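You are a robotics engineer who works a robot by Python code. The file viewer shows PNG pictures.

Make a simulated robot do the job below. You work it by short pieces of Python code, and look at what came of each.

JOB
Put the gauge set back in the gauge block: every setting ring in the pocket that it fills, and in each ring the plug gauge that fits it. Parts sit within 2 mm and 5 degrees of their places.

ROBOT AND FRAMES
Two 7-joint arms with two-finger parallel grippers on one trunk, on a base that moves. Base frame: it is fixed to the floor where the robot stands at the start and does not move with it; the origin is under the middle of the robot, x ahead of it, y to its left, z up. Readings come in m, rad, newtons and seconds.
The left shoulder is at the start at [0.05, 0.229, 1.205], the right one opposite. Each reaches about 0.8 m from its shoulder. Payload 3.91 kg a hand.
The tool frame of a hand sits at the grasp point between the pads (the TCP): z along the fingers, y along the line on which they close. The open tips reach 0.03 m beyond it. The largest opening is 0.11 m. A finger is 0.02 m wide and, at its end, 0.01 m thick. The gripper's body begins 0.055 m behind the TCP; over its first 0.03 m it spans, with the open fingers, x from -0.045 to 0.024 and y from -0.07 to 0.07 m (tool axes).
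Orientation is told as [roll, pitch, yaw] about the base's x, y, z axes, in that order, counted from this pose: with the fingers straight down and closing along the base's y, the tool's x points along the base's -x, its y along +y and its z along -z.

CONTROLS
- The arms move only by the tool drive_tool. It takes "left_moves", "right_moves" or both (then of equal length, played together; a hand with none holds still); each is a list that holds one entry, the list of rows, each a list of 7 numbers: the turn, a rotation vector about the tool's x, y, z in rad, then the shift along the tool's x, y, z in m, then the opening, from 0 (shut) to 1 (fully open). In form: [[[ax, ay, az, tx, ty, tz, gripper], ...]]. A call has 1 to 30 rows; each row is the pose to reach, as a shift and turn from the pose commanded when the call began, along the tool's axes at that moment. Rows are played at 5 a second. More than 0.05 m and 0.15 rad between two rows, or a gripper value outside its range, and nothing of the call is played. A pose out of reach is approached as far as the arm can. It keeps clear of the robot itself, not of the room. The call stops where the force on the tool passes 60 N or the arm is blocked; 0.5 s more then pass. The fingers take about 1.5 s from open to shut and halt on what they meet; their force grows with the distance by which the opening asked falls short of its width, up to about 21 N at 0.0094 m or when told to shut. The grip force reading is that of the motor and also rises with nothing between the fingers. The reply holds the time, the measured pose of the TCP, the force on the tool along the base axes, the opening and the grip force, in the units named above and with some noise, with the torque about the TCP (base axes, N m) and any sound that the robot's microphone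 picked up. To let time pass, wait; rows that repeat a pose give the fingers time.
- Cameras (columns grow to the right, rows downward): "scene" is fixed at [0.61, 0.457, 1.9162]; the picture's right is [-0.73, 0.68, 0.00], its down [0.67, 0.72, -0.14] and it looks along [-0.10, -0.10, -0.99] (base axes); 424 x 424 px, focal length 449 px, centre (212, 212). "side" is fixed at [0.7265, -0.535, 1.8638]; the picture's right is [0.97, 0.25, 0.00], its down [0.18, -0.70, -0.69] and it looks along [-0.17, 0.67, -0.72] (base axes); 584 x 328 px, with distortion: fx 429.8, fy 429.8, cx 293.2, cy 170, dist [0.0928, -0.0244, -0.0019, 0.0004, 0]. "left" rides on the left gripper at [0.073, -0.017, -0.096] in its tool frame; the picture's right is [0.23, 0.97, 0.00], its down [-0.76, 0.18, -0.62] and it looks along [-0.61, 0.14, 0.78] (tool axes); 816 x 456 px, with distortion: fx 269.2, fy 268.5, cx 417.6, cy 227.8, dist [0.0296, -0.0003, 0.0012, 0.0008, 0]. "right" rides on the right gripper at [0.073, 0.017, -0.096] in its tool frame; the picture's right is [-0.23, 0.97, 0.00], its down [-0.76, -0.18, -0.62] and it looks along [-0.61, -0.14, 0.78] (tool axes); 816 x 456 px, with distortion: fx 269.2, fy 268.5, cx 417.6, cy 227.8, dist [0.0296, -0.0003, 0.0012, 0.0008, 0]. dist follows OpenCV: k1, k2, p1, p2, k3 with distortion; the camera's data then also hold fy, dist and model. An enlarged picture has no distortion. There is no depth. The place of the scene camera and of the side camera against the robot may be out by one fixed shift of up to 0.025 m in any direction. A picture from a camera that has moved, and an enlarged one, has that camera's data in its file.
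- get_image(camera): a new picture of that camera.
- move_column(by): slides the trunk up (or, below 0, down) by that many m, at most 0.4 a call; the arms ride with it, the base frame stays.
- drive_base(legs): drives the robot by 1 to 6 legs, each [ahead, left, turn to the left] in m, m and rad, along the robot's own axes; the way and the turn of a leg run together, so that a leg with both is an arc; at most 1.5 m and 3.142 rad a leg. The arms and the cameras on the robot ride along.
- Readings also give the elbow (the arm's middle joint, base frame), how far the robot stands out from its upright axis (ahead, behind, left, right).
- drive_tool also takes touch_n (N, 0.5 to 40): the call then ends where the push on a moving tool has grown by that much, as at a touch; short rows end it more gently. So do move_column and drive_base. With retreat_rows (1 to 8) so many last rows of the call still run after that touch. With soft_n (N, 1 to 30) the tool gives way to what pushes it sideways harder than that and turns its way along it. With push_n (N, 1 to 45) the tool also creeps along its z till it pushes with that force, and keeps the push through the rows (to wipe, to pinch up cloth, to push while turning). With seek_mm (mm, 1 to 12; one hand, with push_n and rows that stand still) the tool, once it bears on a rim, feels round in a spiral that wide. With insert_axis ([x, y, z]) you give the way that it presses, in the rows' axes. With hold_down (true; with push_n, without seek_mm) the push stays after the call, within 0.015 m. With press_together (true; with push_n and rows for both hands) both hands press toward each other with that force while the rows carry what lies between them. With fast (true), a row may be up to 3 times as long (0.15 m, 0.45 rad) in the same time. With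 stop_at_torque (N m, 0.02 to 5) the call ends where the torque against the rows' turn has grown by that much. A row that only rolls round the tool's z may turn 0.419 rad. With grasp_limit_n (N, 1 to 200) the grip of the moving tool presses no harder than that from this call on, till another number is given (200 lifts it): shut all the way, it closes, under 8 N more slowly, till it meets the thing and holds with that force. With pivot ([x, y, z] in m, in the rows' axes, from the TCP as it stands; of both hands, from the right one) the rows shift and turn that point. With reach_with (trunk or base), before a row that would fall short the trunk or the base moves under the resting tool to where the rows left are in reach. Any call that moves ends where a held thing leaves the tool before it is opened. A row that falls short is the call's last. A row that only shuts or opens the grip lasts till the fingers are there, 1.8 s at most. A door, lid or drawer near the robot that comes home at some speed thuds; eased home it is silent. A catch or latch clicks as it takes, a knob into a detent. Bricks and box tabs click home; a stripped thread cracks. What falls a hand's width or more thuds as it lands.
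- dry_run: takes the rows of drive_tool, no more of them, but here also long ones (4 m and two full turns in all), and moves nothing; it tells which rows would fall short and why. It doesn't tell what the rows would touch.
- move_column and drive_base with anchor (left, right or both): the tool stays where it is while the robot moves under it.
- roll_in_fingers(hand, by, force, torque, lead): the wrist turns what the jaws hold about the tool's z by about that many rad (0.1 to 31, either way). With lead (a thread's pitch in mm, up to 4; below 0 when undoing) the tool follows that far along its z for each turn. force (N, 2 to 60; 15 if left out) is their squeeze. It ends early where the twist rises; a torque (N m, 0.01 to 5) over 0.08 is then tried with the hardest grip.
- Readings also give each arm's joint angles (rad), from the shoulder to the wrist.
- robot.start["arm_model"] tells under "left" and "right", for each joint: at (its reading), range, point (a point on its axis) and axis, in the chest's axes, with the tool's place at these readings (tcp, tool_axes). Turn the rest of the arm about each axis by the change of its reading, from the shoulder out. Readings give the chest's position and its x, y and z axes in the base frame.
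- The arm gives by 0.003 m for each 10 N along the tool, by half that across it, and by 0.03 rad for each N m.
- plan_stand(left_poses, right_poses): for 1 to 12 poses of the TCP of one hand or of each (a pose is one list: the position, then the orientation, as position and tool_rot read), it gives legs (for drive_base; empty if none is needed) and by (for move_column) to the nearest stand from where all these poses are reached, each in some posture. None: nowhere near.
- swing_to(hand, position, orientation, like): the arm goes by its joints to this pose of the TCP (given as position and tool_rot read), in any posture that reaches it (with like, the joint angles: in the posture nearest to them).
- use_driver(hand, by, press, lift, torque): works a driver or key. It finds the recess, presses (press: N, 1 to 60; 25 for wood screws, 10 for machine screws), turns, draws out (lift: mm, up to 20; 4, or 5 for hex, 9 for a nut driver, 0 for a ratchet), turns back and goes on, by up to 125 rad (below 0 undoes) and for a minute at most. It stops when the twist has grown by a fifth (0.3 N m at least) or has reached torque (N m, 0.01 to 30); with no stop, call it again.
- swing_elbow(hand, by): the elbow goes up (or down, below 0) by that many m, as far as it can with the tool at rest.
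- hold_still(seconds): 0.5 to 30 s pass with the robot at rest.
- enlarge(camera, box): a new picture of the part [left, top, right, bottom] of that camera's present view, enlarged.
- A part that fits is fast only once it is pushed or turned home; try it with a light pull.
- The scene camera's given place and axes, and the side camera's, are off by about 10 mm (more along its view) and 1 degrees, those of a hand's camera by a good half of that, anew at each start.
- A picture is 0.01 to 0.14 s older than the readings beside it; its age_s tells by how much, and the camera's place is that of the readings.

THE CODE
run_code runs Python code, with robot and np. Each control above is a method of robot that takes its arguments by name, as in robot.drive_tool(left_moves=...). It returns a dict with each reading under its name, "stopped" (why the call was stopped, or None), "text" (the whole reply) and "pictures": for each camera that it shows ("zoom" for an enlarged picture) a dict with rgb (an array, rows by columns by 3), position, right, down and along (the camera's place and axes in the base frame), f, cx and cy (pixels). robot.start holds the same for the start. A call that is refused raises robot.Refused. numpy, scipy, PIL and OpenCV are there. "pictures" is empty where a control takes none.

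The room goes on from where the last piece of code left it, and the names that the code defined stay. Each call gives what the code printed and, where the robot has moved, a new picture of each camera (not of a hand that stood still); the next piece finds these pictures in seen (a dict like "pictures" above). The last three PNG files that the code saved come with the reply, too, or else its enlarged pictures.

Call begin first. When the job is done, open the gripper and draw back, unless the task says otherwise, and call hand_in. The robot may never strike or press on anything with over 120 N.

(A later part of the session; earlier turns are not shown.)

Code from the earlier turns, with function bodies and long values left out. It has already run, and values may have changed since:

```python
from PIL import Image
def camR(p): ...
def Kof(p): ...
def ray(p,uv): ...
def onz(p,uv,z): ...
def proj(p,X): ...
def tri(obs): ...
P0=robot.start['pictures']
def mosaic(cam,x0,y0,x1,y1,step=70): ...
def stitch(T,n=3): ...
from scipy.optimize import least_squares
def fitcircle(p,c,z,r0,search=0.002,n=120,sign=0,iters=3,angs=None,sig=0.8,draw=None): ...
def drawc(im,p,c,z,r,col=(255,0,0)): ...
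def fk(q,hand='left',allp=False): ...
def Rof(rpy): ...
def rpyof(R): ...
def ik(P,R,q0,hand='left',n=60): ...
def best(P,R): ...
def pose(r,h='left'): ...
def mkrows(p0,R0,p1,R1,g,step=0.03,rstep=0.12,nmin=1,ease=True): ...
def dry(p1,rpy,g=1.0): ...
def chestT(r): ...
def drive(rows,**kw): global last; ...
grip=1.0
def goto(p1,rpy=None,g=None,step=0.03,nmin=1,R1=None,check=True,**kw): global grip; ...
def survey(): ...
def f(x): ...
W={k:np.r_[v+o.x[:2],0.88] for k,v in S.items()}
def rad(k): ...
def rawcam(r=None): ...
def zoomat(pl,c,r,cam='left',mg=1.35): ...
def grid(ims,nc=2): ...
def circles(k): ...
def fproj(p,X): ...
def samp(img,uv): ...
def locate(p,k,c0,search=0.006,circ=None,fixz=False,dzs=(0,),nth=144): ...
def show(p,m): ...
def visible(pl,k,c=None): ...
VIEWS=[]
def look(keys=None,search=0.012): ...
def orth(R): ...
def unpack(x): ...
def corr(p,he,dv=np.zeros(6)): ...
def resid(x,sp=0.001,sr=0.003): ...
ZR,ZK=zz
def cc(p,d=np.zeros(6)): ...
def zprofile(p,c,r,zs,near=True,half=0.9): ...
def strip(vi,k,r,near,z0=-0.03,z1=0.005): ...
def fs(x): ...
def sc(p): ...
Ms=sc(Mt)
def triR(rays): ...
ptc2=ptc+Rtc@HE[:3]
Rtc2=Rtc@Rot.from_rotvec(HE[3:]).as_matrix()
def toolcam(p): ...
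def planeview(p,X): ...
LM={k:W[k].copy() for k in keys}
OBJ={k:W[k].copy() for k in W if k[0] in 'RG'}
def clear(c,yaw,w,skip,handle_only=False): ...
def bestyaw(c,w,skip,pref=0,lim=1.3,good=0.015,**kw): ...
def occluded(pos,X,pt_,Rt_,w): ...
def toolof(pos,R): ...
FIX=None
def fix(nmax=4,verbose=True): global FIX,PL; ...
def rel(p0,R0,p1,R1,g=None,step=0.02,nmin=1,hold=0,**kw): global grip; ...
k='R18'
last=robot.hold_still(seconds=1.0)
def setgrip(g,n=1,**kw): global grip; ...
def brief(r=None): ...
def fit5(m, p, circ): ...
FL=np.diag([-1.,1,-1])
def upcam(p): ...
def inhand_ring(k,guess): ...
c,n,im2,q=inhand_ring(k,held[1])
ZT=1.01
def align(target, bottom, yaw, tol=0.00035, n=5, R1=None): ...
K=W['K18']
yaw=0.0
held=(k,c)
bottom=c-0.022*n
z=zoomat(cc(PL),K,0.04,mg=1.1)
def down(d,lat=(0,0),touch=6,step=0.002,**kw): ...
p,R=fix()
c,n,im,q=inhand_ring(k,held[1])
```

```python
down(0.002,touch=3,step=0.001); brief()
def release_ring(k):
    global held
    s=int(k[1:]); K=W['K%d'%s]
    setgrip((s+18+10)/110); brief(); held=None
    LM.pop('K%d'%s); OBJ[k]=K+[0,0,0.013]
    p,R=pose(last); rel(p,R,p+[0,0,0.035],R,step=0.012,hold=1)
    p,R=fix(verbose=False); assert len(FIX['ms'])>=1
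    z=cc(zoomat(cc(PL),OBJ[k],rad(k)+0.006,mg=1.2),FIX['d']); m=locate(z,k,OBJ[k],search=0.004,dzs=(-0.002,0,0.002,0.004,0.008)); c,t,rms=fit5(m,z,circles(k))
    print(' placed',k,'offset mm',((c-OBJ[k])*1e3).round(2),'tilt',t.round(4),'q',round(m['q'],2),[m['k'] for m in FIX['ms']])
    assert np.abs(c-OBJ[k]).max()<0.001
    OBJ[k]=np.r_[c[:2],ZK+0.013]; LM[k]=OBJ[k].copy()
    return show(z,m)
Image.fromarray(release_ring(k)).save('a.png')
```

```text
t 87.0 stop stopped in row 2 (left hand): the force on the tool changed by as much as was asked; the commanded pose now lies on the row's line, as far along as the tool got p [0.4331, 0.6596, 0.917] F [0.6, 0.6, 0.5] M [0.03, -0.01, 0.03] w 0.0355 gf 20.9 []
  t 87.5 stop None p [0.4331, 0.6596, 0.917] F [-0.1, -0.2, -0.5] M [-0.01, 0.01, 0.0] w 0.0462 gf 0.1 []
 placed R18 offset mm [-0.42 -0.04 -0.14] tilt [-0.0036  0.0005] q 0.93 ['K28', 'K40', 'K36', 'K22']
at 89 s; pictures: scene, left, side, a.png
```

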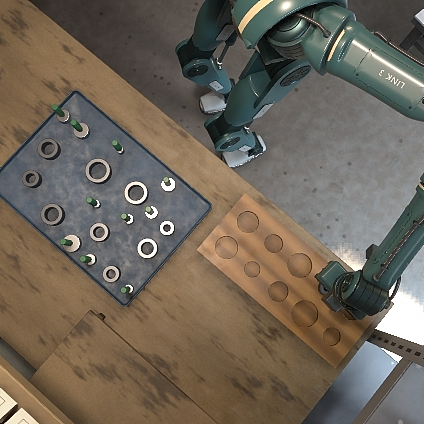

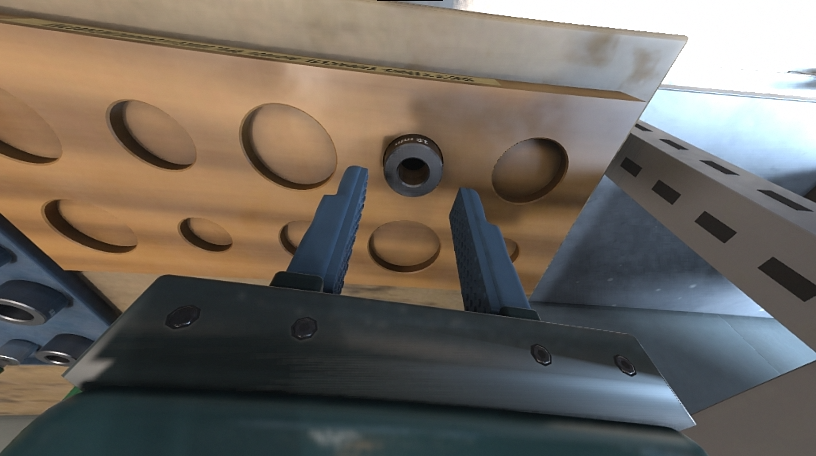

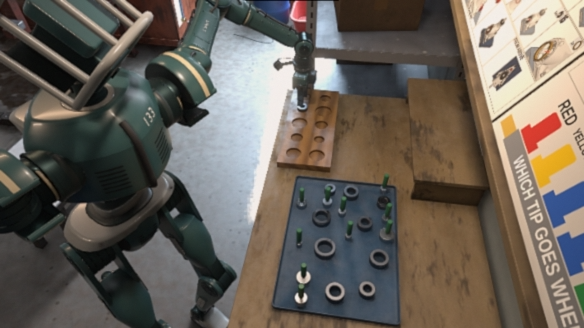

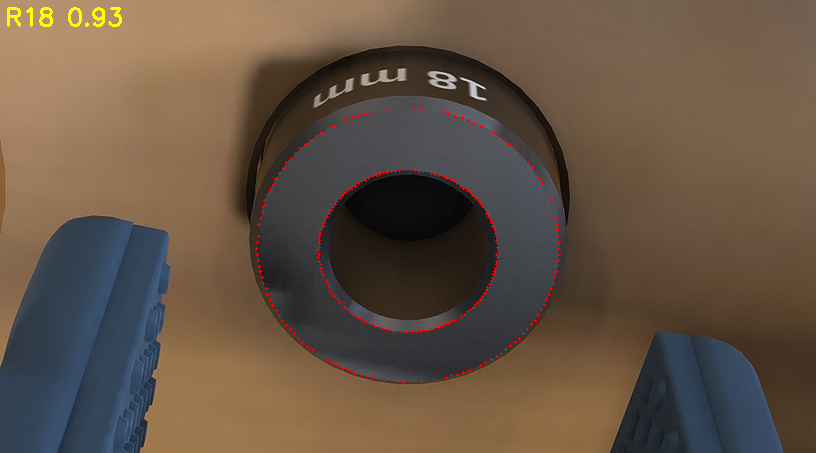

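```python
print(tri([(sc(P0['scene']),(91,311)),(P0['side'],(412,178))]))
def tohover(xy,yaw,z,g=None):
    p,R=pose(last)
    if p[2]<ZT-0.004: goto(np.r_[p[:2],ZT],step=0.025)
    goto(np.r_[xy[:2],ZT],(0,0,yaw),g=g)
    if z<ZT: goto(np.r_[xy[:2],z],(0,0,yaw),step=0.02)
def pick_ring(s,pref=0,lim=1.3):
    global held
    k='R%d'%s; C=OBJ[k]; w=(s+18+12)/1000
    yaw,cl=bestyaw(C,w,[k],pref=pref,lim=lim); print('pick',k,'yaw',yaw,'clear',cl); assert cl>0.005
    tohover(C,yaw,0.975,g=w/0.11)
    p,R,e=align(np.r_[C[:2],0.975],np.zeros(3),yaw,tol=0.002,n=2); assert k in [m['k'] for m in FIX['ms']]
    rel(p,R,np.r_[C[:2],0.92],Rof((0,0,yaw)),step=0.012,touch_n=8); assert not last['stopped']
    p,R,e=align(np.r_[C[:2],0.92],np.zeros(3),yaw,tol=0.0012,n=3)
    rel(p,R,np.r_[p[:2]+0.5*e[:2],0.9033],R,step=0.005,hold=1,touch_n=6); assert not last['stopped']
    setgrip(0.0); brief(); assert abs(last['left_width']-(s+17.5)/1000)<0.0015
    LM.pop(k); OBJ.pop(k); held=(k,np.array([0,0,0.02]))
    p,R=pose(last); rel(p,R,p+[0,0,0.02],R,step=0.005,hold=1)
    c,n,im,q=inhand_ring(k,held[1]); held=(k,c); assert q>0.6 and abs(n[2])>0.999 and c[2]<0.0225
def place_ring(s,pref=0,lim=1.0):
    global held
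    k='R%d'%s; K=W['K%d'%s]; assert held[0]==k
    yaw,cl=bestyaw(K,(s+18+10)/1000,[k],pref=pref,lim=lim,good=0.012); print('place',k,'yaw',yaw,'clear',cl); assert cl>0.005
    tohover(K,yaw,ZK+0.042+0.02)
    c,n,im,q=inhand_ring(k,held[1]); held=(k,c); bottom=c-0.022*n; assert q>0.6 and abs(n[2])>0.9995 and c[2]<0.0225
    p,R,e=align(K+[0,0,0.003],bottom,yaw,tol=0.0006,n=7); assert np.linalg.norm(e[:2])<0.001
    down(0.012-e[2]+0.002); brief()
    p,R=fix(verbose=False); c,n,im,q=inhand_ring(k,held[1]); b=p+R@(c-0.022*n)-K+[0,0,0.009]; print(' bottom vs floor',(b*1e3).round(2))
    if not last['stopped']: down(0.002,touch=3,step=0.001); brief()
    assert b[2]<0.001
    return release_ring(k)
pick_ring(28)
Image.fromarray(place_ring(28)).save('a.png')
```

```text
(array([0.8374, 0.3489, 0.9671]), [array([-1.7,  1.8]), array([-1.8,  0.1])])
pick R28 yaw 0.0 clear 0.0238
   align err [-1.79 -2.19  2.29] tilt 0.0098 ['R28', 'R25', 'R16', 'R20']
   align err [-1.11  0.25 -0.39] tilt 0.0008 ['R28', 'R16', 'R25', 'R20']
   align err [-0.17  0.29  0.48] tilt 0.0011 ['R28', 'R16', 'R25']
  t 99.6 stop None p [0.6684, 0.32, 0.9025] F [0.5, 0.1, -0.5] M [0.03, 0.0, 0.05] w 0.0451 gf 21.0 []
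 in hand R28 [ 0.45 -0.02 19.52] tilt [-0.005  -0.0006] q 0.89 rms 0.046
place R28 yaw 0.0 clear 0.0185
 in hand R28 [ 0.55 -0.05 19.4 ] tilt [0.001  0.0009] q 0.93 rms 0.038
   align err [  2.01   0.19 -17.6 ] tilt 0.0033 ['R18', 'K36', 'K20', 'K25']
   align err [ 0.56 -0.79 -0.86] tilt 0.0022 ['R18', 'K36', 'K20']
   align err [-0.1  -0.19 -0.19] tilt 0.0025 ['R18', 'K36', 'K20']
  t 110.4 stop None p [0.4256, 0.7335, 0.9177] F [-1.9, -1.6, 1.7] M [0.03, 0.03, 0.05] w 0.0451 gf 20.9 []
 in hand R28 [ 0.54 -0.04 19.4 ] tilt [0.0004 0.0012] q 0.98 rms 0.037
 bottom vs floor [ 0.24 -0.46  0.23]
  t 111.5 stop stopped in row 3 (left hand): the force on the tool changed by as much as was asked; the commanded pose now lies on the row's line, as far along as the tool got p [0.426, 0.734, 0.9177] F [-1.3, -1.8, 0.3] M [0.01, 0.04, 0.0] w 0.0451 gf 21.1 []
  t 112.1 stop None p [0.4255, 0.7341, 0.9176] F [-0.3, -0.6, 2.6] M [0.03, 0.02, 0.05] w 0.0562 gf 0.1 []
 placed R28 offset mm [ 0.65 -0.05 -0.21] tilt [-0.0037  0.0001] q 0.91 ['R18', 'K20', 'K36', 'K25']
at 113 s; pictures: scene, left, side, a.png
```

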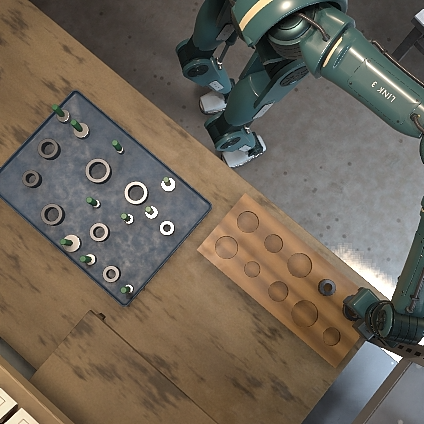

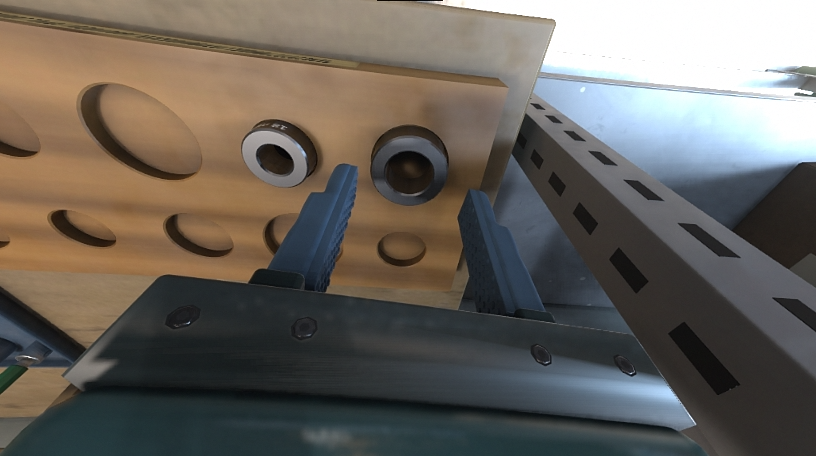

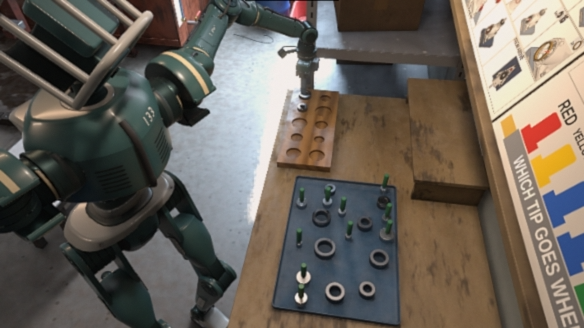

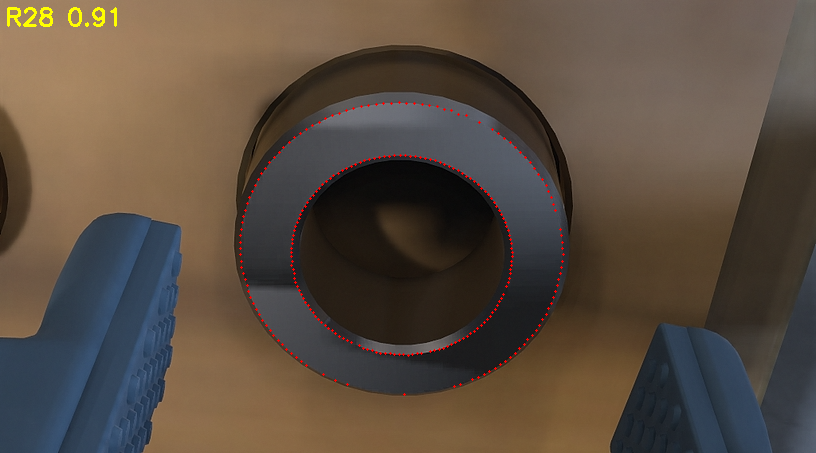

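```python
pc=cc(PL)
def bearing(p,uvs):
    v=ray(p,uvs); return np.arctan2(v[:,1],v[:,0]),v
print(pc['position'],bearing(pc,[(520,150),(600,290),(685,420)])[0],bearing(pc,[(540,97),(680,193),(810,286)])[0],bearing(pc,[(535,115),(680,280),(810,415)])[0])
v2=VIEWS[2]['pl']; Image.fromarray(v2['rgb']).save('a.png'); print(cc(v2)['position'])
r=robot.enlarge(camera='side',box=[240,0,380,130]); Image.fromarray(r['pictures']['zoom']['rgb']).save('b.png')
r=robot.enlarge(camera='scene',box=[304,260,424,380]); Image.fromarray(r['pictures']['zoom']['rgb']).save('c.png')
p0=sc(P0['scene']); print(p0['position'],bearing(p0,[(372,327),(420,343)])[0],bearing(p0,[(366,341),(420,366)])[0])
print(last['left_elbow'],last['left_joint angles'])
```

```text
[0.3491 0.7198 1.0419] [0.9765 0.9144 0.9086] [1.2771 1.2824 1.2731] [1.1783 1.107  1.0982]
[0.3875 0.6694 1.0693]
[0.5982 0.457  1.904 ] [2.0655 2.0677] [1.9764 1.9732]
[0.2146, 0.5654, 1.2728] [1.182, 2.073, -1.838, 1.216, 2.0, -1.086, -0.627]
at 113 s; pictures: a.png, b.png, c.png
```

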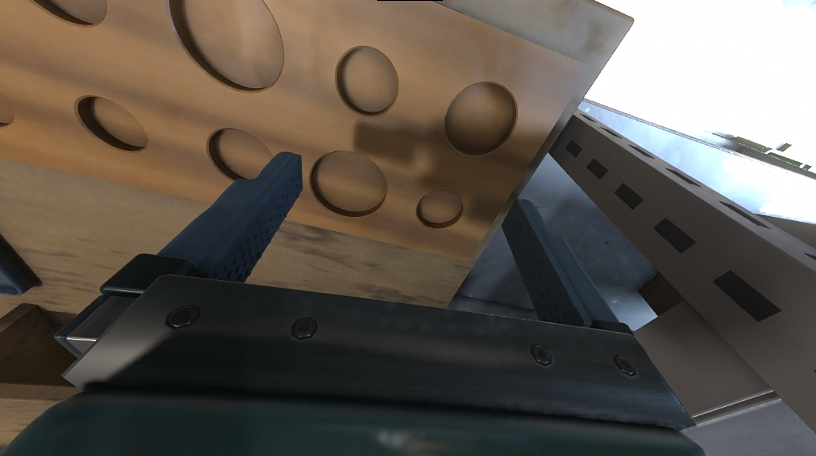

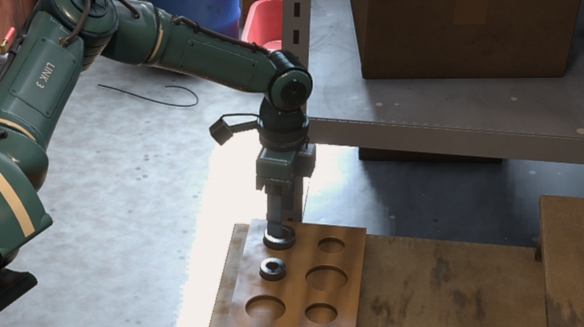

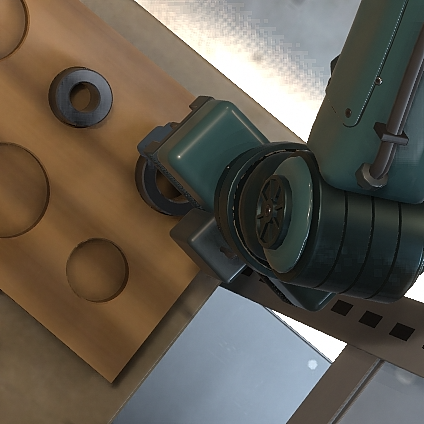

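```python
e1=onz(Ms,[(0,655),(700,1272)],0.868); e2=onz(Ms,[(815,1272),(1272,733)],0.868); e3=onz(Ms,[(480,5),(1272,680)],0.868); e4=onz(Ms,[(0,472),(435,8)],0.868)
print(e1,e2,e3,e4)
def seg(a,b,n=120): return np.linspace(np.array(a)[:2],np.array(b)[:2],n)
def ext(e,m=0.03):
    d=(e[1]-e[0])[:2];d/=np.linalg.norm(d); return seg(e[0][:2]-m*d,e[1][:2]+m*d,250)
RIM=np.vstack([ext(e) for e in (e1,e2,e3,e4)])
FURN=np.vstack([seg((0.835,0.347),(0.785,0.79)),seg((0.835,0.347),(1.0,0.366)),seg((0.398,0.82),(0.7,0.854))])
_clear=clear
def clear(c,yaw,w,skip,handle_only=False):
    m=_clear(c,yaw,w,skip,handle_only)
    e=np.array([[np.cos(yaw),np.sin(yaw)],[-np.sin(yaw),np.cos(yaw)]])
    d=(FURN-c[:2])@e.T; m=min(m,np.hypot(np.maximum(np.maximum(d[:,0]-0.045,-0.09-d[:,0]),0),np.maximum(np.abs(d[:,1])-0.07,0)).min()-0.005)
    if not handle_only:
        d=np.abs((RIM-c[:2])@e.T); m=min(m,np.hypot(np.maximum(d[:,0]-0.011,0),np.maximum(np.maximum(w/2-d[:,1],d[:,1]-w/2-0.011),0)).min()+0.002)
    return m
for s in [16,20,22,25,30,32,36,40]: print(s,bestyaw(OBJ['R%d'%s],(s+30)/1000,['R%d'%s]),bestyaw(OBJ['R%d'%s],(s+30)/1000,['R%d'%s],lim=1.7),bestyaw(W['K%d'%s],(s+28)/1000,[],lim=1.0,good=0.012))
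print([(round(y,1),round(clear(OBJ['R20'],y,0.05,['R20']),4),round(_clear(OBJ['R20'],y,0.05,['R20']),4)) for y in np.arange(-1.6,1.7,0.2)])
m=[m for m in VIEWS[13]['ms'] if m['k']=='R20'][0]; Image.fromarray(m['img']['rgb']).save('a.png')
```

```text
[[ 0.8442 -0.003   0.868 ]
 [ 0.8004  0.3564  0.868 ]] [[0.7689 0.3857 0.868 ]
 [0.505  0.3525 0.868 ]] [[ 0.5377 -0.0766  0.868 ]
 [ 0.491   0.3374  0.868 ]] [[ 0.7984 -0.0589  0.868 ]
 [ 0.5517 -0.0878  0.868 ]]
16 (np.float64(-0.9), np.float64(0.0161)) (np.float64(-0.9), np.float64(0.0161)) (np.float64(0.0), np.float64(0.1189))
20 (np.float64(0.8), np.float64(0.0098)) (np.float64(0.8), np.float64(0.0098)) (np.float64(0.1), np.float64(0.0121))
22 (np.float64(0.0), np.float64(0.0358)) (np.float64(0.0), np.float64(0.0358)) (np.float64(0.0), np.float64(0.0972))
25 (np.float64(0.0), np.float64(0.0182)) (np.float64(0.0), np.float64(0.0182)) (np.float64(0.0), np.float64(0.0614))
30 (np.float64(0.0), np.float64(0.0197)) (np.float64(0.0), np.float64(0.0197)) (np.float64(0.0), np.float64(0.0316))
32 (np.float64(0.0), np.float64(0.0186)) (np.float64(0.0), np.float64(0.0186)) (np.float64(0.0), np.float64(0.0437))
36 (np.float64(0.7), np.float64(0.0159)) (np.float64(0.7), np.float64(0.0159)) (np.float64(0.0), np.float64(0.0145))
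40 (np.float64(0.0), np.float64(0.0299)) (np.float64(0.0), np.float64(0.0299)) (np.float64(0.0), np.float64(0.0515))
[(np.float64(-1.6), np.float64(-0.005), np.float64(0.0341)), (np.float64(-1.4), np.float64(-0.0015), np.float64(0.0367)), (np.float64(-1.2), np.float64(0.0025), np.float64(0.0312)), (np.float64(-1.0), np.float64(0.0034), np.float64(0.0259)), (np.float64(-0.8), np.float64(0.0012), np.float64(0.0203)), (np.float64(-0.6), np.float64(-0.004), np.float64(0.0135)), (np.float64(-0.4), np.float64(-0.005), np.float64(0.0053)), (np.float64(-0.2), np.float64(-0.0011), np.float64(-0.0011)), (np.float64(-0.0), np.float64(0.0003), np.float64(0.0003)), (np.float64(0.2), np.float64(0.0005), np.float64(0.0005)), (np.float64(0.4), np.float64(-0.0012), np.float64(-0.0012)), (np.float64(0.6), np.float64(0.004), np.float64(0.004)), (np.float64(0.8), np.float64(0.0098), np.float64(0.0115)), (np.float64(1.0), np.float64(0.0062), np.float64(0.0176)), (np.float64(1.2), np.float64(0.0041), np.float64(0.0246)), (np.float64(1.4), np.float64(0.0005), np.float64(0.0304)), (np.float64(1.6), np.float64(-0.005), np.float64(0.0356))]
at 113 s; pictures: a.png
```

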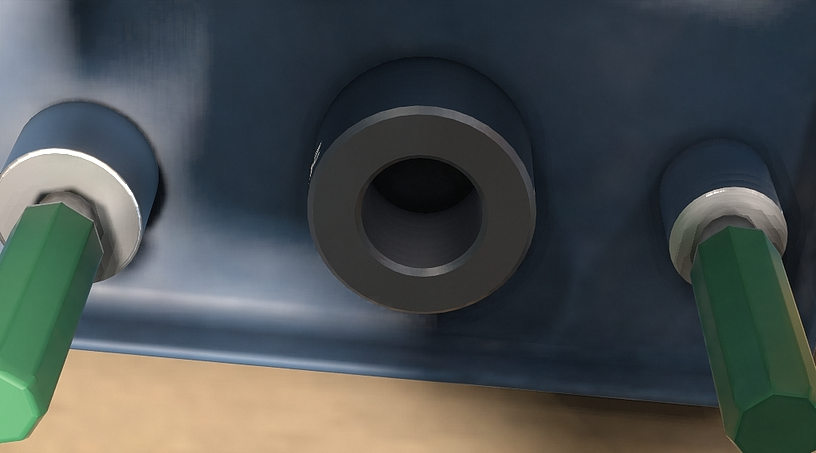

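```python
pick_ring(20)
Image.fromarray(rawcam()['rgb']).save('b.png')
Image.fromarray(place_ring(20,pref=0.11)).save('a.png')
```

```text
pick R20 yaw 0.8 clear 0.0098
   align err [ 0.53  1.7  -0.25] tilt 0.0034 ['R20']
   align err [ 0.88 -1.46  0.09] tilt 0.0068 ['R20']
   align err [0.21 0.89 0.12] tilt 0.0061 ['R20']
  t 124.8 stop None p [0.7663, 0.308, 0.9045] F [0.7, 0.2, 0.5] M [0.04, 0.01, 0.0] w 0.0367 gf 20.6 []
 in hand R20 [-0.34 -0.05 21.66] tilt [-0.0064 -0.001 ] q 0.87 rms 0.034
place R20 yaw 0.1 clear 0.0121
 in hand R20 [-0.34 -0.06 21.67] tilt [-0.0051 -0.0019] q 0.93 rms 0.038
   align err [  0.91   0.62 -17.13] tilt 0.003 ['K40', 'K25']
   align err [-0.09 -1.12  0.04] tilt 0.0017 ['K40', 'K25']
   align err [ 0.49 -0.23  0.55] tilt 0.0028 ['K40', 'K25']
  t 136.0 stop None p [0.5003, 0.7434, 0.9186] F [1.3, -1.1, 3.7] M [-0.1, 0.05, -0.04] w 0.0367 gf 20.2 []
 in hand R20 [-0.31 -0.07 21.6 ] tilt [-0.0006 -0.0009] q 0.9 rms 0.036
 bottom vs floor [0.05 0.5  0.07]
  t 137.1 stop stopped in row 3 (left hand): the force on the tool changed by as much as was asked; the commanded pose now lies on the row's line, as far along as the tool got p [0.5003, 0.7432, 0.9186] F [-0.3, 0.4, 0.4] M [-0.04, 0.0, -0.02] w 0.0367 gf 21.4 []
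  t 137.7 stop None p [0.5001, 0.7433, 0.9186] F [0.1, -0.9, -0.5] M [0.0, -0.01, 0.0] w 0.048 gf 0.1 []
 placed R20 offset mm [ 0.28  0.35 -0.18] tilt [-0.0015  0.0009] q 0.99 ['K40', 'K25']
at 139 s; pictures: scene, left, side, b.png, a.png
```

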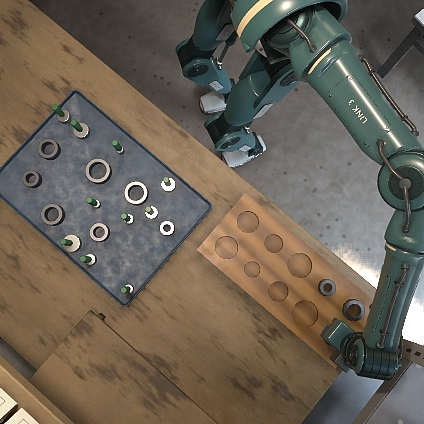

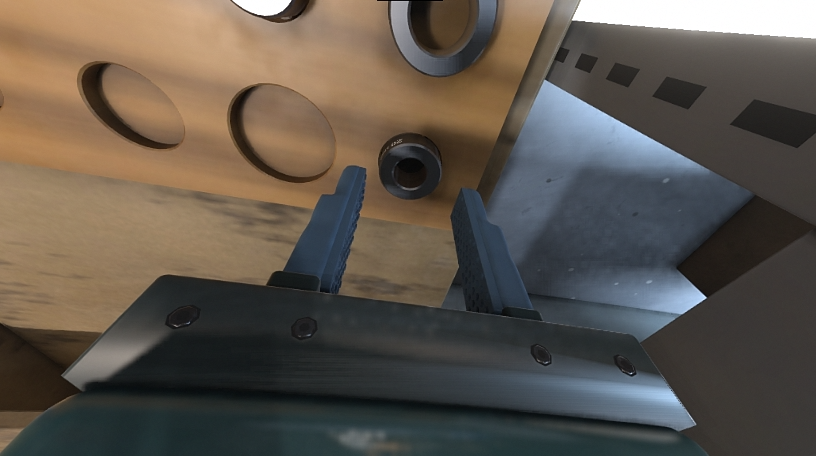

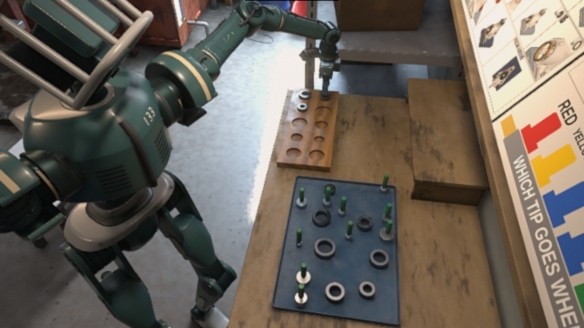

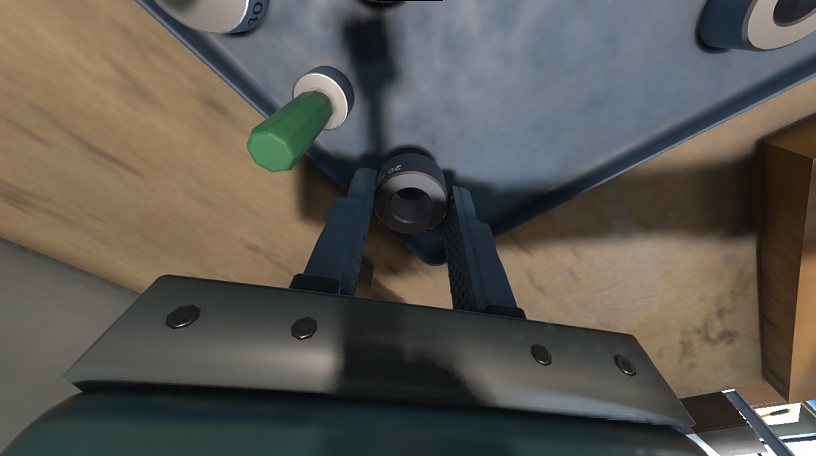

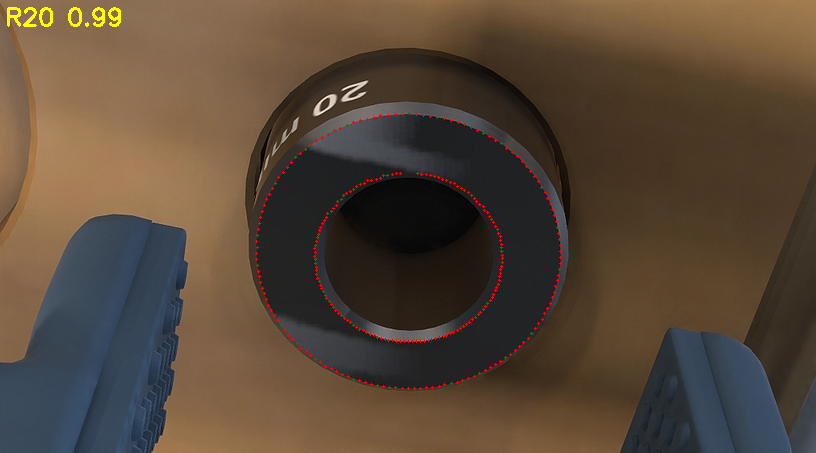

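```python
ims=[]
for s in (40,25):
    pick_ring(s); ims.append(place_ring(s,pref=0.11))
Image.fromarray(grid(ims)).save('a.png')
```

```text
pick R40 yaw 0.0 clear 0.0299
   align err [ 0.96 -1.07  2.16] tilt 0.0067 ['R40', 'R36', 'R30', 'R16']
   align err [-0.52  0.18  0.18] tilt 0.0073 ['R40', 'R36', 'R30', 'R16']
   align err [1.45 1.45 1.65] tilt 0.0032 ['R40', 'R36', 'R30']
   align err [-0.42 -0.73 -0.44] tilt 0.0025 ['R40', 'R36', 'R30']
  t 151.8 stop None p [0.6328, 0.1069, 0.9044] F [-0.7, -0.3, 0.0] M [-0.07, 0.0, 0.02] w 0.0577 gf 21.0 []
 in hand R40 [-0.54 -0.03 20.82] tilt [-0.005  0.001] q 0.96 rms 0.047
place R40 yaw 0.1 clear 0.0123
 in hand R40 [-0.52 -0.04 20.81] tilt [-0.0038  0.0011] q 0.98 rms 0.049
   align err [ -0.88  -0.28 -16.21] tilt 0.0015 ['R28', 'K25', 'K16', 'R20']
   align err [0.39 0.37 0.21] tilt 0.0023 ['R28', 'K25', 'K16', 'R18']
  t 162.6 stop None p [0.5088, 0.6665, 0.9197] F [-1.0, 0.2, -1.8] M [0.06, 0.07, 0.0] w 0.0577 gf 21.1 []
 in hand R40 [-0.53 -0.03 20.83] tilt [-0.0035  0.0013] q 0.9 rms 0.051
 bottom vs floor [ 0.65 -0.29 -0.06]
  t 163.9 stop stopped in row 3 (left hand): the force on the tool changed by as much as was asked; the commanded pose now lies on the row's line, as far along as the tool got p [0.5087, 0.6665, 0.9197] F [-0.5, -0.3, -2.6] M [-0.01, 0.0, 0.05] w 0.0577 gf 21.3 []
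  t 164.4 stop None p [0.5088, 0.6667, 0.9198] F [-0.6, 0.2, -1.4] M [0.02, -0.03, 0.01] w 0.0675 gf 0.2 []
 placed R40 offset mm [ 0.61 -0.25 -0.19] tilt [-0.0038 -0.0002] q 0.95 ['R28', 'K16', 'K25', 'R20']
pick R25 yaw 0.0 clear 0.0182
   align err [-2.11 -0.63  1.19] tilt 0.0041 ['R25', 'R32', 'R22']
   align err [-0.87  0.7   0.31] tilt 0.0038 ['R25', 'R32', 'R22']
   align err [0.37 0.51 0.25] tilt 0.0031 ['R25', 'R32']
  t 176.9 stop None p [0.7262, 0.2164, 0.9025] F [-0.3, 0.9, 0.3] M [0.02, 0.04, -0.02] w 0.042 gf 21.1 []
 in hand R25 [ 0.48 -0.02 19.36] tilt [-0.0006  0.0005] q 0.9 rms 0.048
place R25 yaw 0.75 clear 0.0123
 in hand R25 [ 0.48 -0.02 19.37] tilt [0.0019 0.0014] q 0.97 rms 0.037
   align err [  0.37   2.62 -15.81] tilt 0.0043 ['K16', 'K36', 'R18']
   align err [ 0.15 -0.35 -0.12] tilt 0.0042 ['K16', 'K36', 'R18']
  t 187.6 stop stopped in row 8 (left hand): the force on the tool changed by as much as was asked; the commanded pose now lies on the row's line, as far along as the tool got p [0.5176, 0.5923, 0.918] F [0.5, -1.7, 0.4] M [-0.04, -0.04, 0.02] w 0.042 gf 21.5 []
 in hand R25 [ 0.46 -0.02 19.39] tilt [0.0006 0.0022] q 0.97 rms 0.04
 bottom vs floor [-0.36  0.29  0.19]
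  t 188.2 stop None p [0.5157, 0.5943, 0.9188] F [0.0, 0.2, -0.2] M [0.0, 0.01, 0.03] w 0.0531 gf 0.1 []
 placed R25 offset mm [-0.4   0.22 -0.17] tilt [ 0.0002 -0.002 ] q 0.97 ['K16', 'K36', 'R18', 'R28']
at 189 s; pictures: scene, left, side, a.png
```

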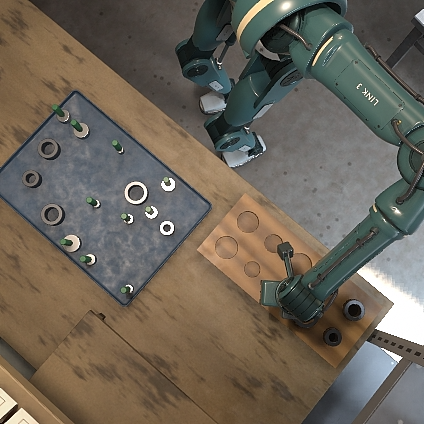

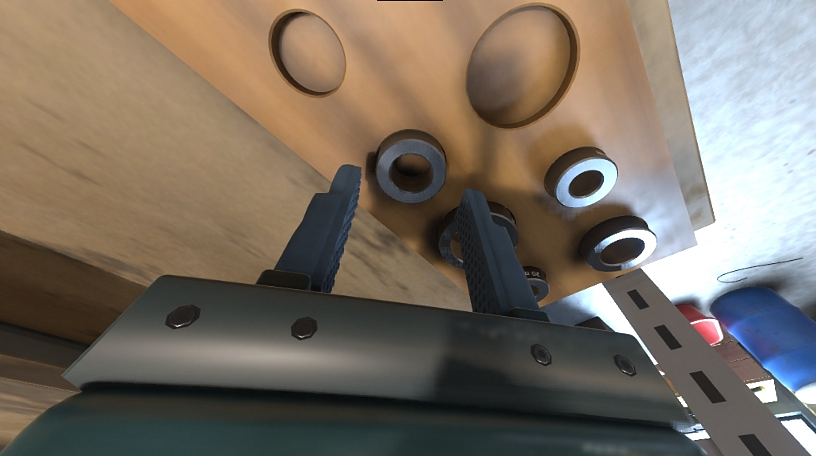

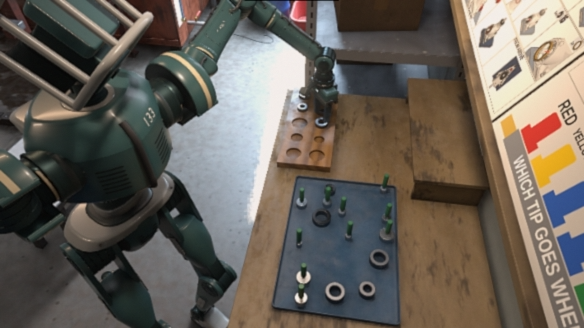

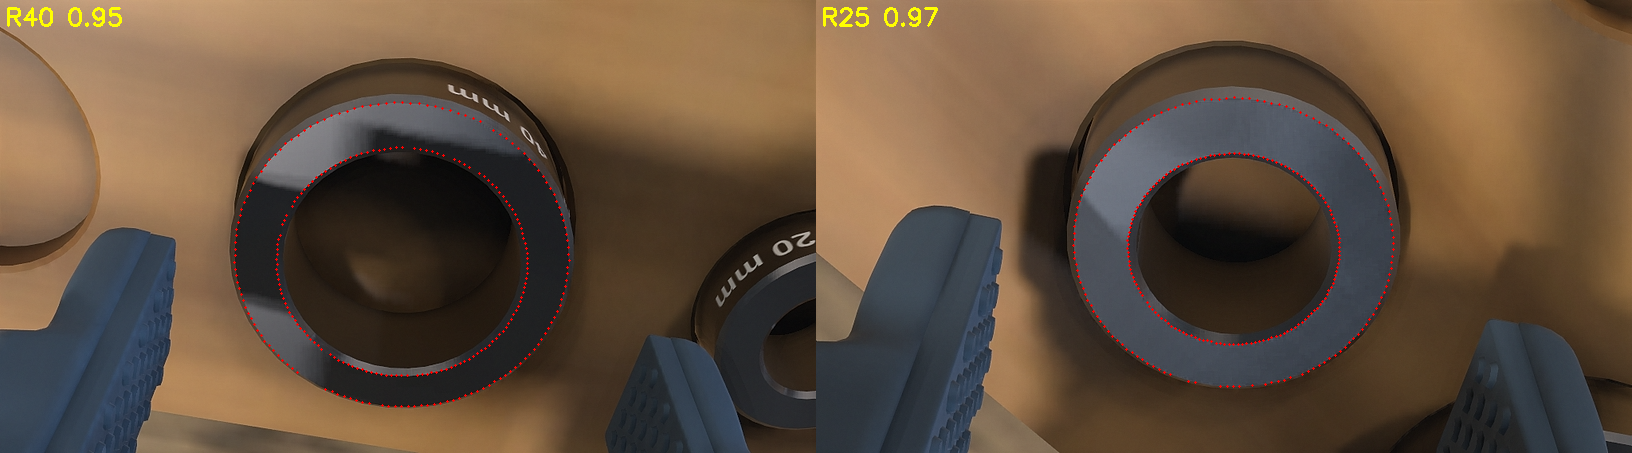

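```python
ims=[]
for s in (36,16):
    pick_ring(s); ims.append(place_ring(s,pref=0.11))
Image.fromarray(grid(ims)).save('a.png')
```

```text
pick R36 yaw 0.7 clear 0.0159
   align err [-1.31 -1.97  2.  ] tilt 0.0046 ['R36', 'R32']
   align err [ 0.11 -0.58 -0.44] tilt 0.0052 ['R36', 'R32']
   align err [-0.08 -0.68  1.28] tilt 0.002 ['R36']
  t 199.8 stop None p [0.6014, 0.2067, 0.9028] F [0.0, 0.3, 0.7] M [0.04, 0.05, -0.01] w 0.0527 gf 21.0 []
 in hand R36 [-0.81 -0.06 20.23] tilt [-0.0006 -0.0014] q 0.94 rms 0.047
place R36 yaw 0.1 clear 0.015
 in hand R36 [-0.82 -0.05 20.3 ] tilt [-0.0017 -0.002 ] q 0.91 rms 0.048
   align err [ -3.06   1.64 -16.81] tilt 0.0026 ['K22', 'R18', 'K30', 'R28']
   align err [ 0.81  0.56 -0.33] tilt 0.002 ['K22', 'R18', 'K30', 'R28']
   align err [0.79 0.44 0.45] tilt 0.0024 ['K22', 'R18', 'K30', 'R28']
   align err [-0.06 -0.95  0.09] tilt 0.0021 ['K22', 'R18', 'K30', 'R28']
   align err [-0.34 -0.01 -0.17] tilt 0.0026 ['K22', 'R18', 'K30', 'R28']
  t 212.7 stop stopped in row 8 (left hand): the force on the tool changed by as much as was asked; the commanded pose now lies on the row's line, as far along as the tool got p [0.4409, 0.5824, 0.9176] F [0.5, 0.5, -0.5] M [-0.06, 0.02, -0.01] w 0.0527 gf 20.7 []
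 in hand R36 [-0.77 -0.05 20.23] tilt [-0.0003 -0.    ] q 0.92 rms 0.046
 bottom vs floor [ 0.06  0.52 -0.05]
  t 213.4 stop None p [0.4409, 0.5824, 0.9176] F [-0.1, 0.1, 1.0] M [0.01, -0.01, -0.04] w 0.0639 gf 0.0 []
 placed R36 offset mm [ 0.09  0.57 -0.17] tilt [-0.0026 -0.0009] q 0.87 ['R25', 'K30', 'K22', 'R28']
pick R16 yaw -0.9 clear 0.0161
   align err [-0.46  2.18  2.42] tilt 0.005 ['R16']
   align err [-0.13 -0.39 -1.35] tilt 0.0059 ['R16']
   align err [ 0.24 -1.11  0.76] tilt 0.0017 ['R16']
  t 224.1 stop None p [0.6057, 0.3162, 0.9039] F [1.0, -1.0, 1.3] M [-0.01, 0.0, 0.03] w 0.0337 gf 21.0 []
 in hand R16 [ 0.46 -0.12 20.61] tilt [-0.0005 -0.009 ] q 0.88 rms 0.043
place R16 yaw 0.1 clear 0.0218
 in hand R16 [ 0.5  -0.12 20.59] tilt [ 0.0037 -0.0103] q 0.94 rms 0.034
   align err [  1.23   0.54 -16.31] tilt 0.003 ['K32', 'R25', 'R36', 'R40']
   align err [-2.28 -0.14 -1.41] tilt 0.0037 ['K32', 'R25', 'R40', 'R36']
   align err [0.62 0.58 0.68] tilt 0.0029 ['K32', 'R25', 'R36', 'R40']
   align err [-0.15 -0.24 -0.07] tilt 0.0032 ['K32', 'R25', 'R36', 'R40']
  t 234.5 stop None p [0.5257, 0.5161, 0.9177] F [-0.7, 1.3, 5.2] M [-0.03, 0.05, -0.02] w 0.0336 gf 21.0 []
 in hand R16 [ 0.49 -0.1  20.6 ] tilt [ 0.0032 -0.0097] q 0.92 rms 0.03
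 bottom vs floor [ 0.03 -0.32  0.07]
  t 236.0 stop stopped in row 3 (left hand): the force on the tool changed by as much as was asked; the commanded pose now lies on the row's line, as far along as the tool got p [0.5259, 0.5162, 0.9174] F [-0.5, 1.0, 0.1] M [0.01, -0.01, -0.02] w 0.0335 gf 21.0 []
  t 236.5 stop None p [0.5259, 0.516, 0.9174] F [-1.0, 1.1, 0.3] M [0.01, -0.02, 0.02] w 0.0445 gf 0.1 []
 placed R16 offset mm [ 0.12 -0.43 -0.09] tilt [-0.0004  0.0005] q 0.97 ['K32', 'R25', 'R18', 'R40']
at 238 s; pictures: scene, left, side, a.png
```

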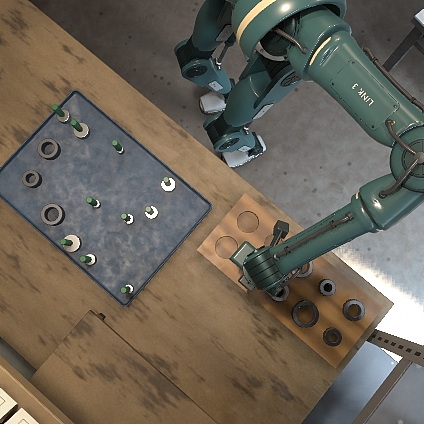

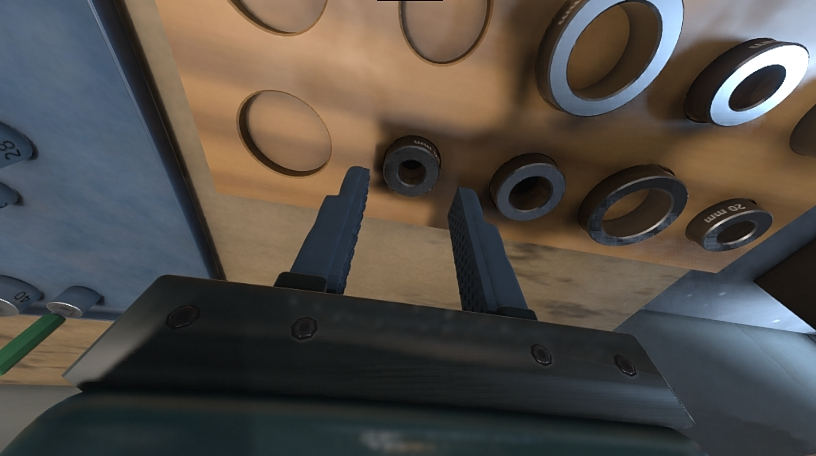

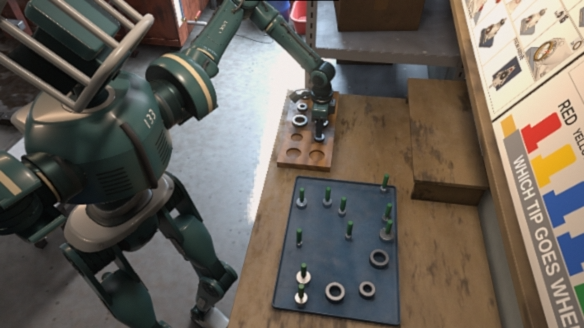

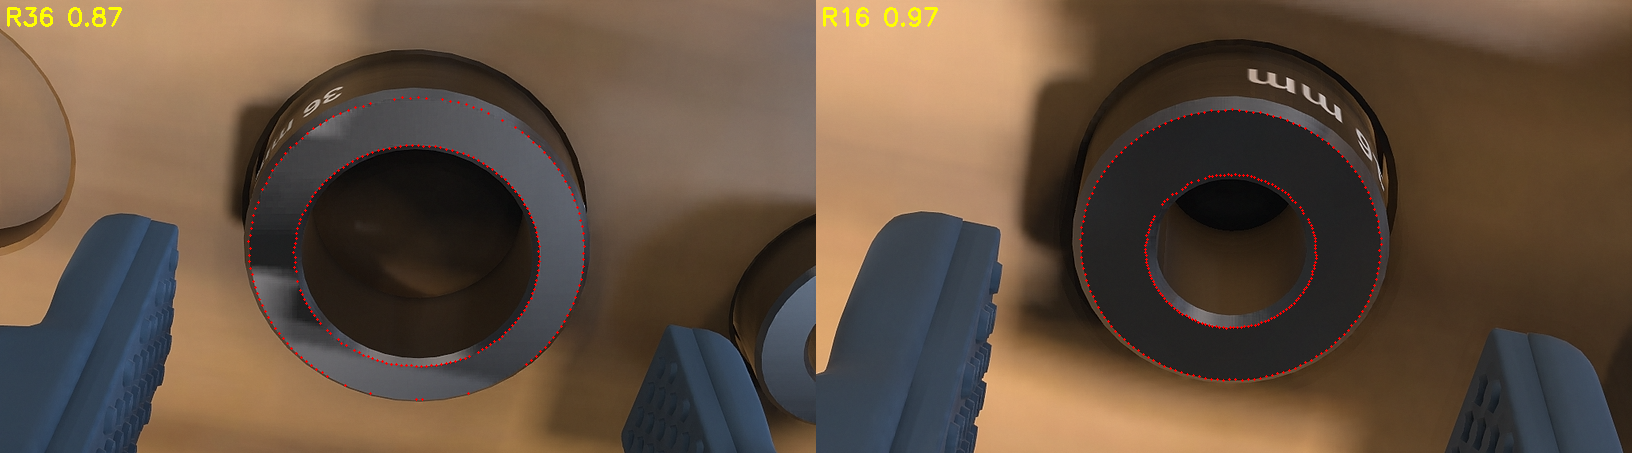

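```python
ims=[]
for s in (22,32,30):
    pick_ring(s,pref=-0.3); ims.append(place_ring(s,pref=0.11))
Image.fromarray(grid(ims)).save('a.png')
```

```text
pick R22 yaw -0.3 clear 0.0302
   align err [-0.78 -2.19  0.31] tilt 0.0026 ['R22', 'R32']
   align err [-1.24 -0.15 -0.07] tilt 0.0027 ['R22', 'R32']
   align err [ 1.37  0.84 -0.69] tilt 0.0014 ['R22', 'R32']
   align err [-1.28 -0.82  0.23] tilt 0.0025 ['R22', 'R32']
   align err [-0.62 -0.07  0.1 ] tilt 0.002 ['R22', 'R32']
  t 251.1 stop None p [0.7586, 0.0155, 0.9028] F [0.2, -0.6, 0.7] M [-0.02, -0.03, -0.02] w 0.0394 gf 20.9 []
 in hand R22 [ 0.72 -0.05 19.8 ] tilt [-0.0046 -0.0031] q 0.84 rms 0.041
place R22 yaw 0.1 clear 0.0136
 in hand R22 [ 0.67 -0.06 19.8 ] tilt [-0.0039 -0.0025] q 0.95 rms 0.039
   align err [  0.93   3.4  -17.39] tilt 0.0031 ['K30', 'R36', 'R16', 'R18']
   align err [ 1.03 -0.44  0.99] tilt 0.0025 ['K30', 'R36', 'R18']
   align err [ 1.02 -0.53  0.84] tilt 0.0024 ['K30', 'R36', 'R18']
   align err [-0.07  0.21 -0.12] tilt 0.0026 ['K30', 'R36', 'R18']
  t 263.5 stop None p [0.4511, 0.5073, 0.9183] F [-1.1, 0.0, 0.7] M [-0.01, -0.01, 0.02] w 0.0394 gf 21.0 []
 in hand R22 [ 0.68 -0.06 19.79] tilt [-0.0026 -0.0025] q 0.97 rms 0.036
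 bottom vs floor [ 0.64 -0.19 -0.06]
  t 264.9 stop stopped in row 3 (left hand): the force on the tool changed by as much as was asked; the commanded pose now lies on the row's line, as far along as the tool got p [0.4511, 0.5073, 0.9183] F [-0.3, -0.5, 0.3] M [-0.04, -0.06, 0.07] w 0.0394 gf 21.0 []
  t 265.4 stop None p [0.4511, 0.5073, 0.9183] F [0.2, -0.2, 0.7] M [0.02, 0.05, 0.03] w 0.0504 gf 0.1 []
 placed R22 offset mm [ 0.55 -0.2  -0.1 ] tilt [-0.0028 -0.0011] q 0.87 ['K30', 'R16', 'R18', 'R36']
pick R32 yaw -0.3 clear 0.0183
   align err [-1.33  0.31  1.55] tilt 0.0044 ['R32']
   align err [-0.45 -0.5   0.17] tilt 0.0052 ['R32']
   align err [0.9  1.09 0.09] tilt 0.003 ['R32']
   align err [ 0.31  0.44 -1.03] tilt 0.0045 ['R32']
  t 278.8 stop None p [0.7776, 0.1134, 0.9035] F [0.0, 0.1, -0.9] M [-0.05, 0.04, -0.01] w 0.0493 gf 20.5 []
 in hand R32 [ 0.23 -0.04 20.11] tilt [-0.0023 -0.0032] q 0.87 rms 0.054
place R32 yaw 0.1 clear 0.0176
 in hand R32 [ 0.19 -0.04 20.13] tilt [ 0.001  -0.0024] q 0.97 rms 0.041
   align err [ -0.08  -1.22 -18.27] tilt 0.0019 ['R22', 'R16', 'R25', 'R36']
   align err [-0.1  -1.18  0.12] tilt 0.0019 ['R16', 'R22', 'R25']
   align err [ 0.26  0.44 -0.41] tilt 0.0033 ['R16', 'R22', 'R25']
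  t 289.4 stop stopped in row 7 (left hand): the force on the tool changed by as much as was asked; the commanded pose now lies on the row's line, as far along as the tool got p [0.5365, 0.4406, 0.9235] F [-0.4, 0.1, -1.3] M [0.04, 0.04, 0.04] w 0.0489 gf 19.8 []
 in hand R32 [-0.48 -0.   20.23] tilt [ 0.0158 -0.0022] q 0.76 rms 0.052
 bottom vs floor [ 0.41 -0.35  4.13]
Traceback (most recent call last):
  File "code36", line 4, in <module>
    pick_ring(s,pref=-0.3); ims.append(place_ring(s,pref=0.11))
                                       ~~~~~~~~~~^^^^^^^^^^^^^
  File "code30", line 31, in place_ring
    assert b[2]<0.001
           ^^^^^^^^^^
AssertionError
at 289 s; pictures: scene, left, side, 918_zoom.png, 919_zoom.png, 921_zoom.png
```

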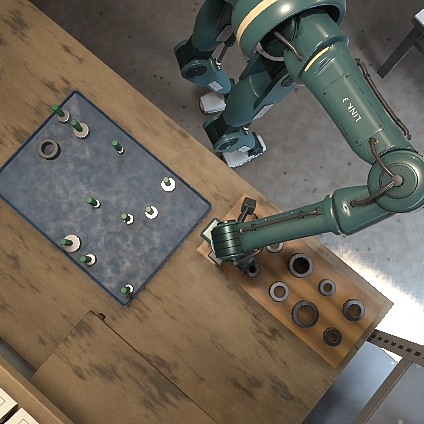

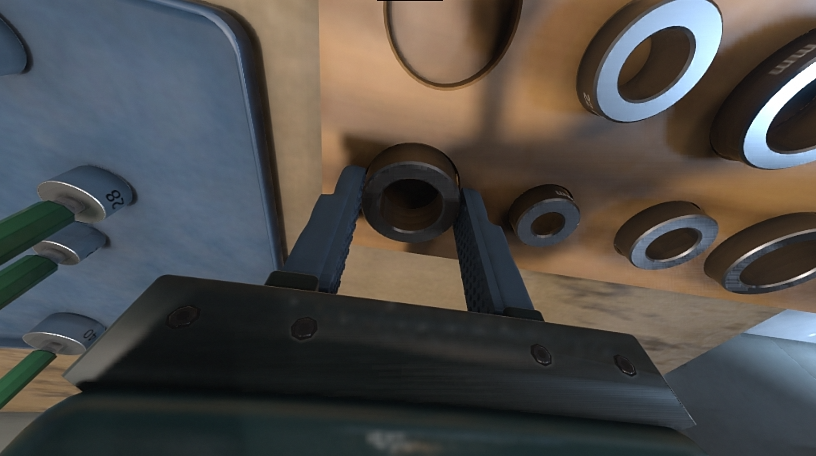

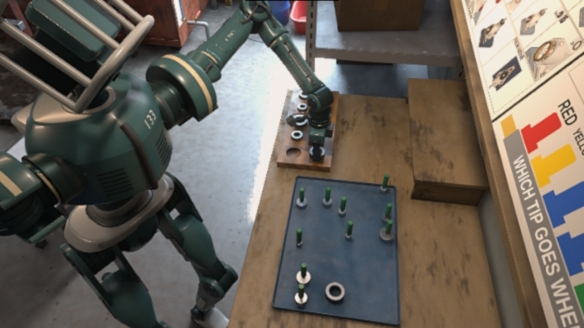

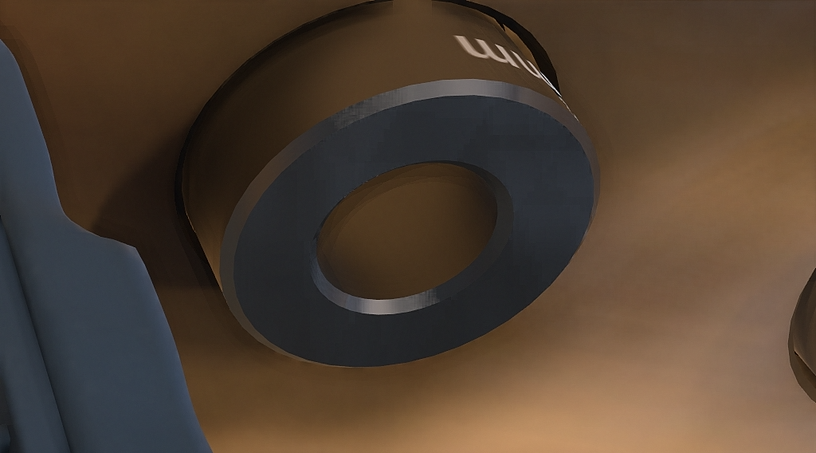

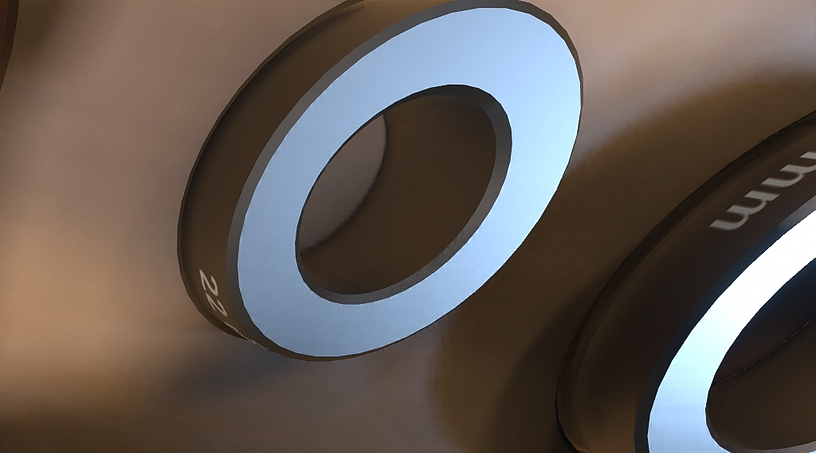

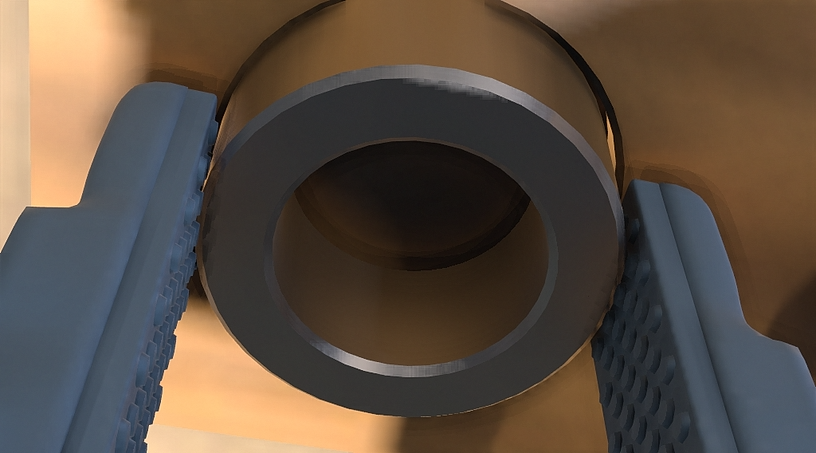

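```python
k='R32';K=W['K32']
def depth_ring(k):
    K=W['K'+k[1:]]; p,R=fix(verbose=False); c,n,im,q=inhand_ring(k,held[1]); b=p+R@(c-0.022*n)-K+[0,0,0.009]; print(' bottom vs floor',(b*1e3).round(2),'world tilt',(R@n)[:2]); return b
down(0.006,lat=(-0.0005,0.0003),step=0.001); brief(); b=depth_ring(k)
```

```text
t 291.0 stop None p [0.5351, 0.4408, 0.9189] F [2.2, 2.2, 0.1] M [0.08, -0.11, 0.0] w 0.0489 gf 19.9 []
 in hand R32 [-0.44 -0.01 20.19] tilt [ 0.0148 -0.0019] q 0.78 rms 0.054
 bottom vs floor [-0.08  0.19  0.08] world tilt [ 0.0142 -0.0031]
at 291 s; pictures: scene, left, side, 925_zoom.png, 926_zoom.png, 928_zoom.png
```

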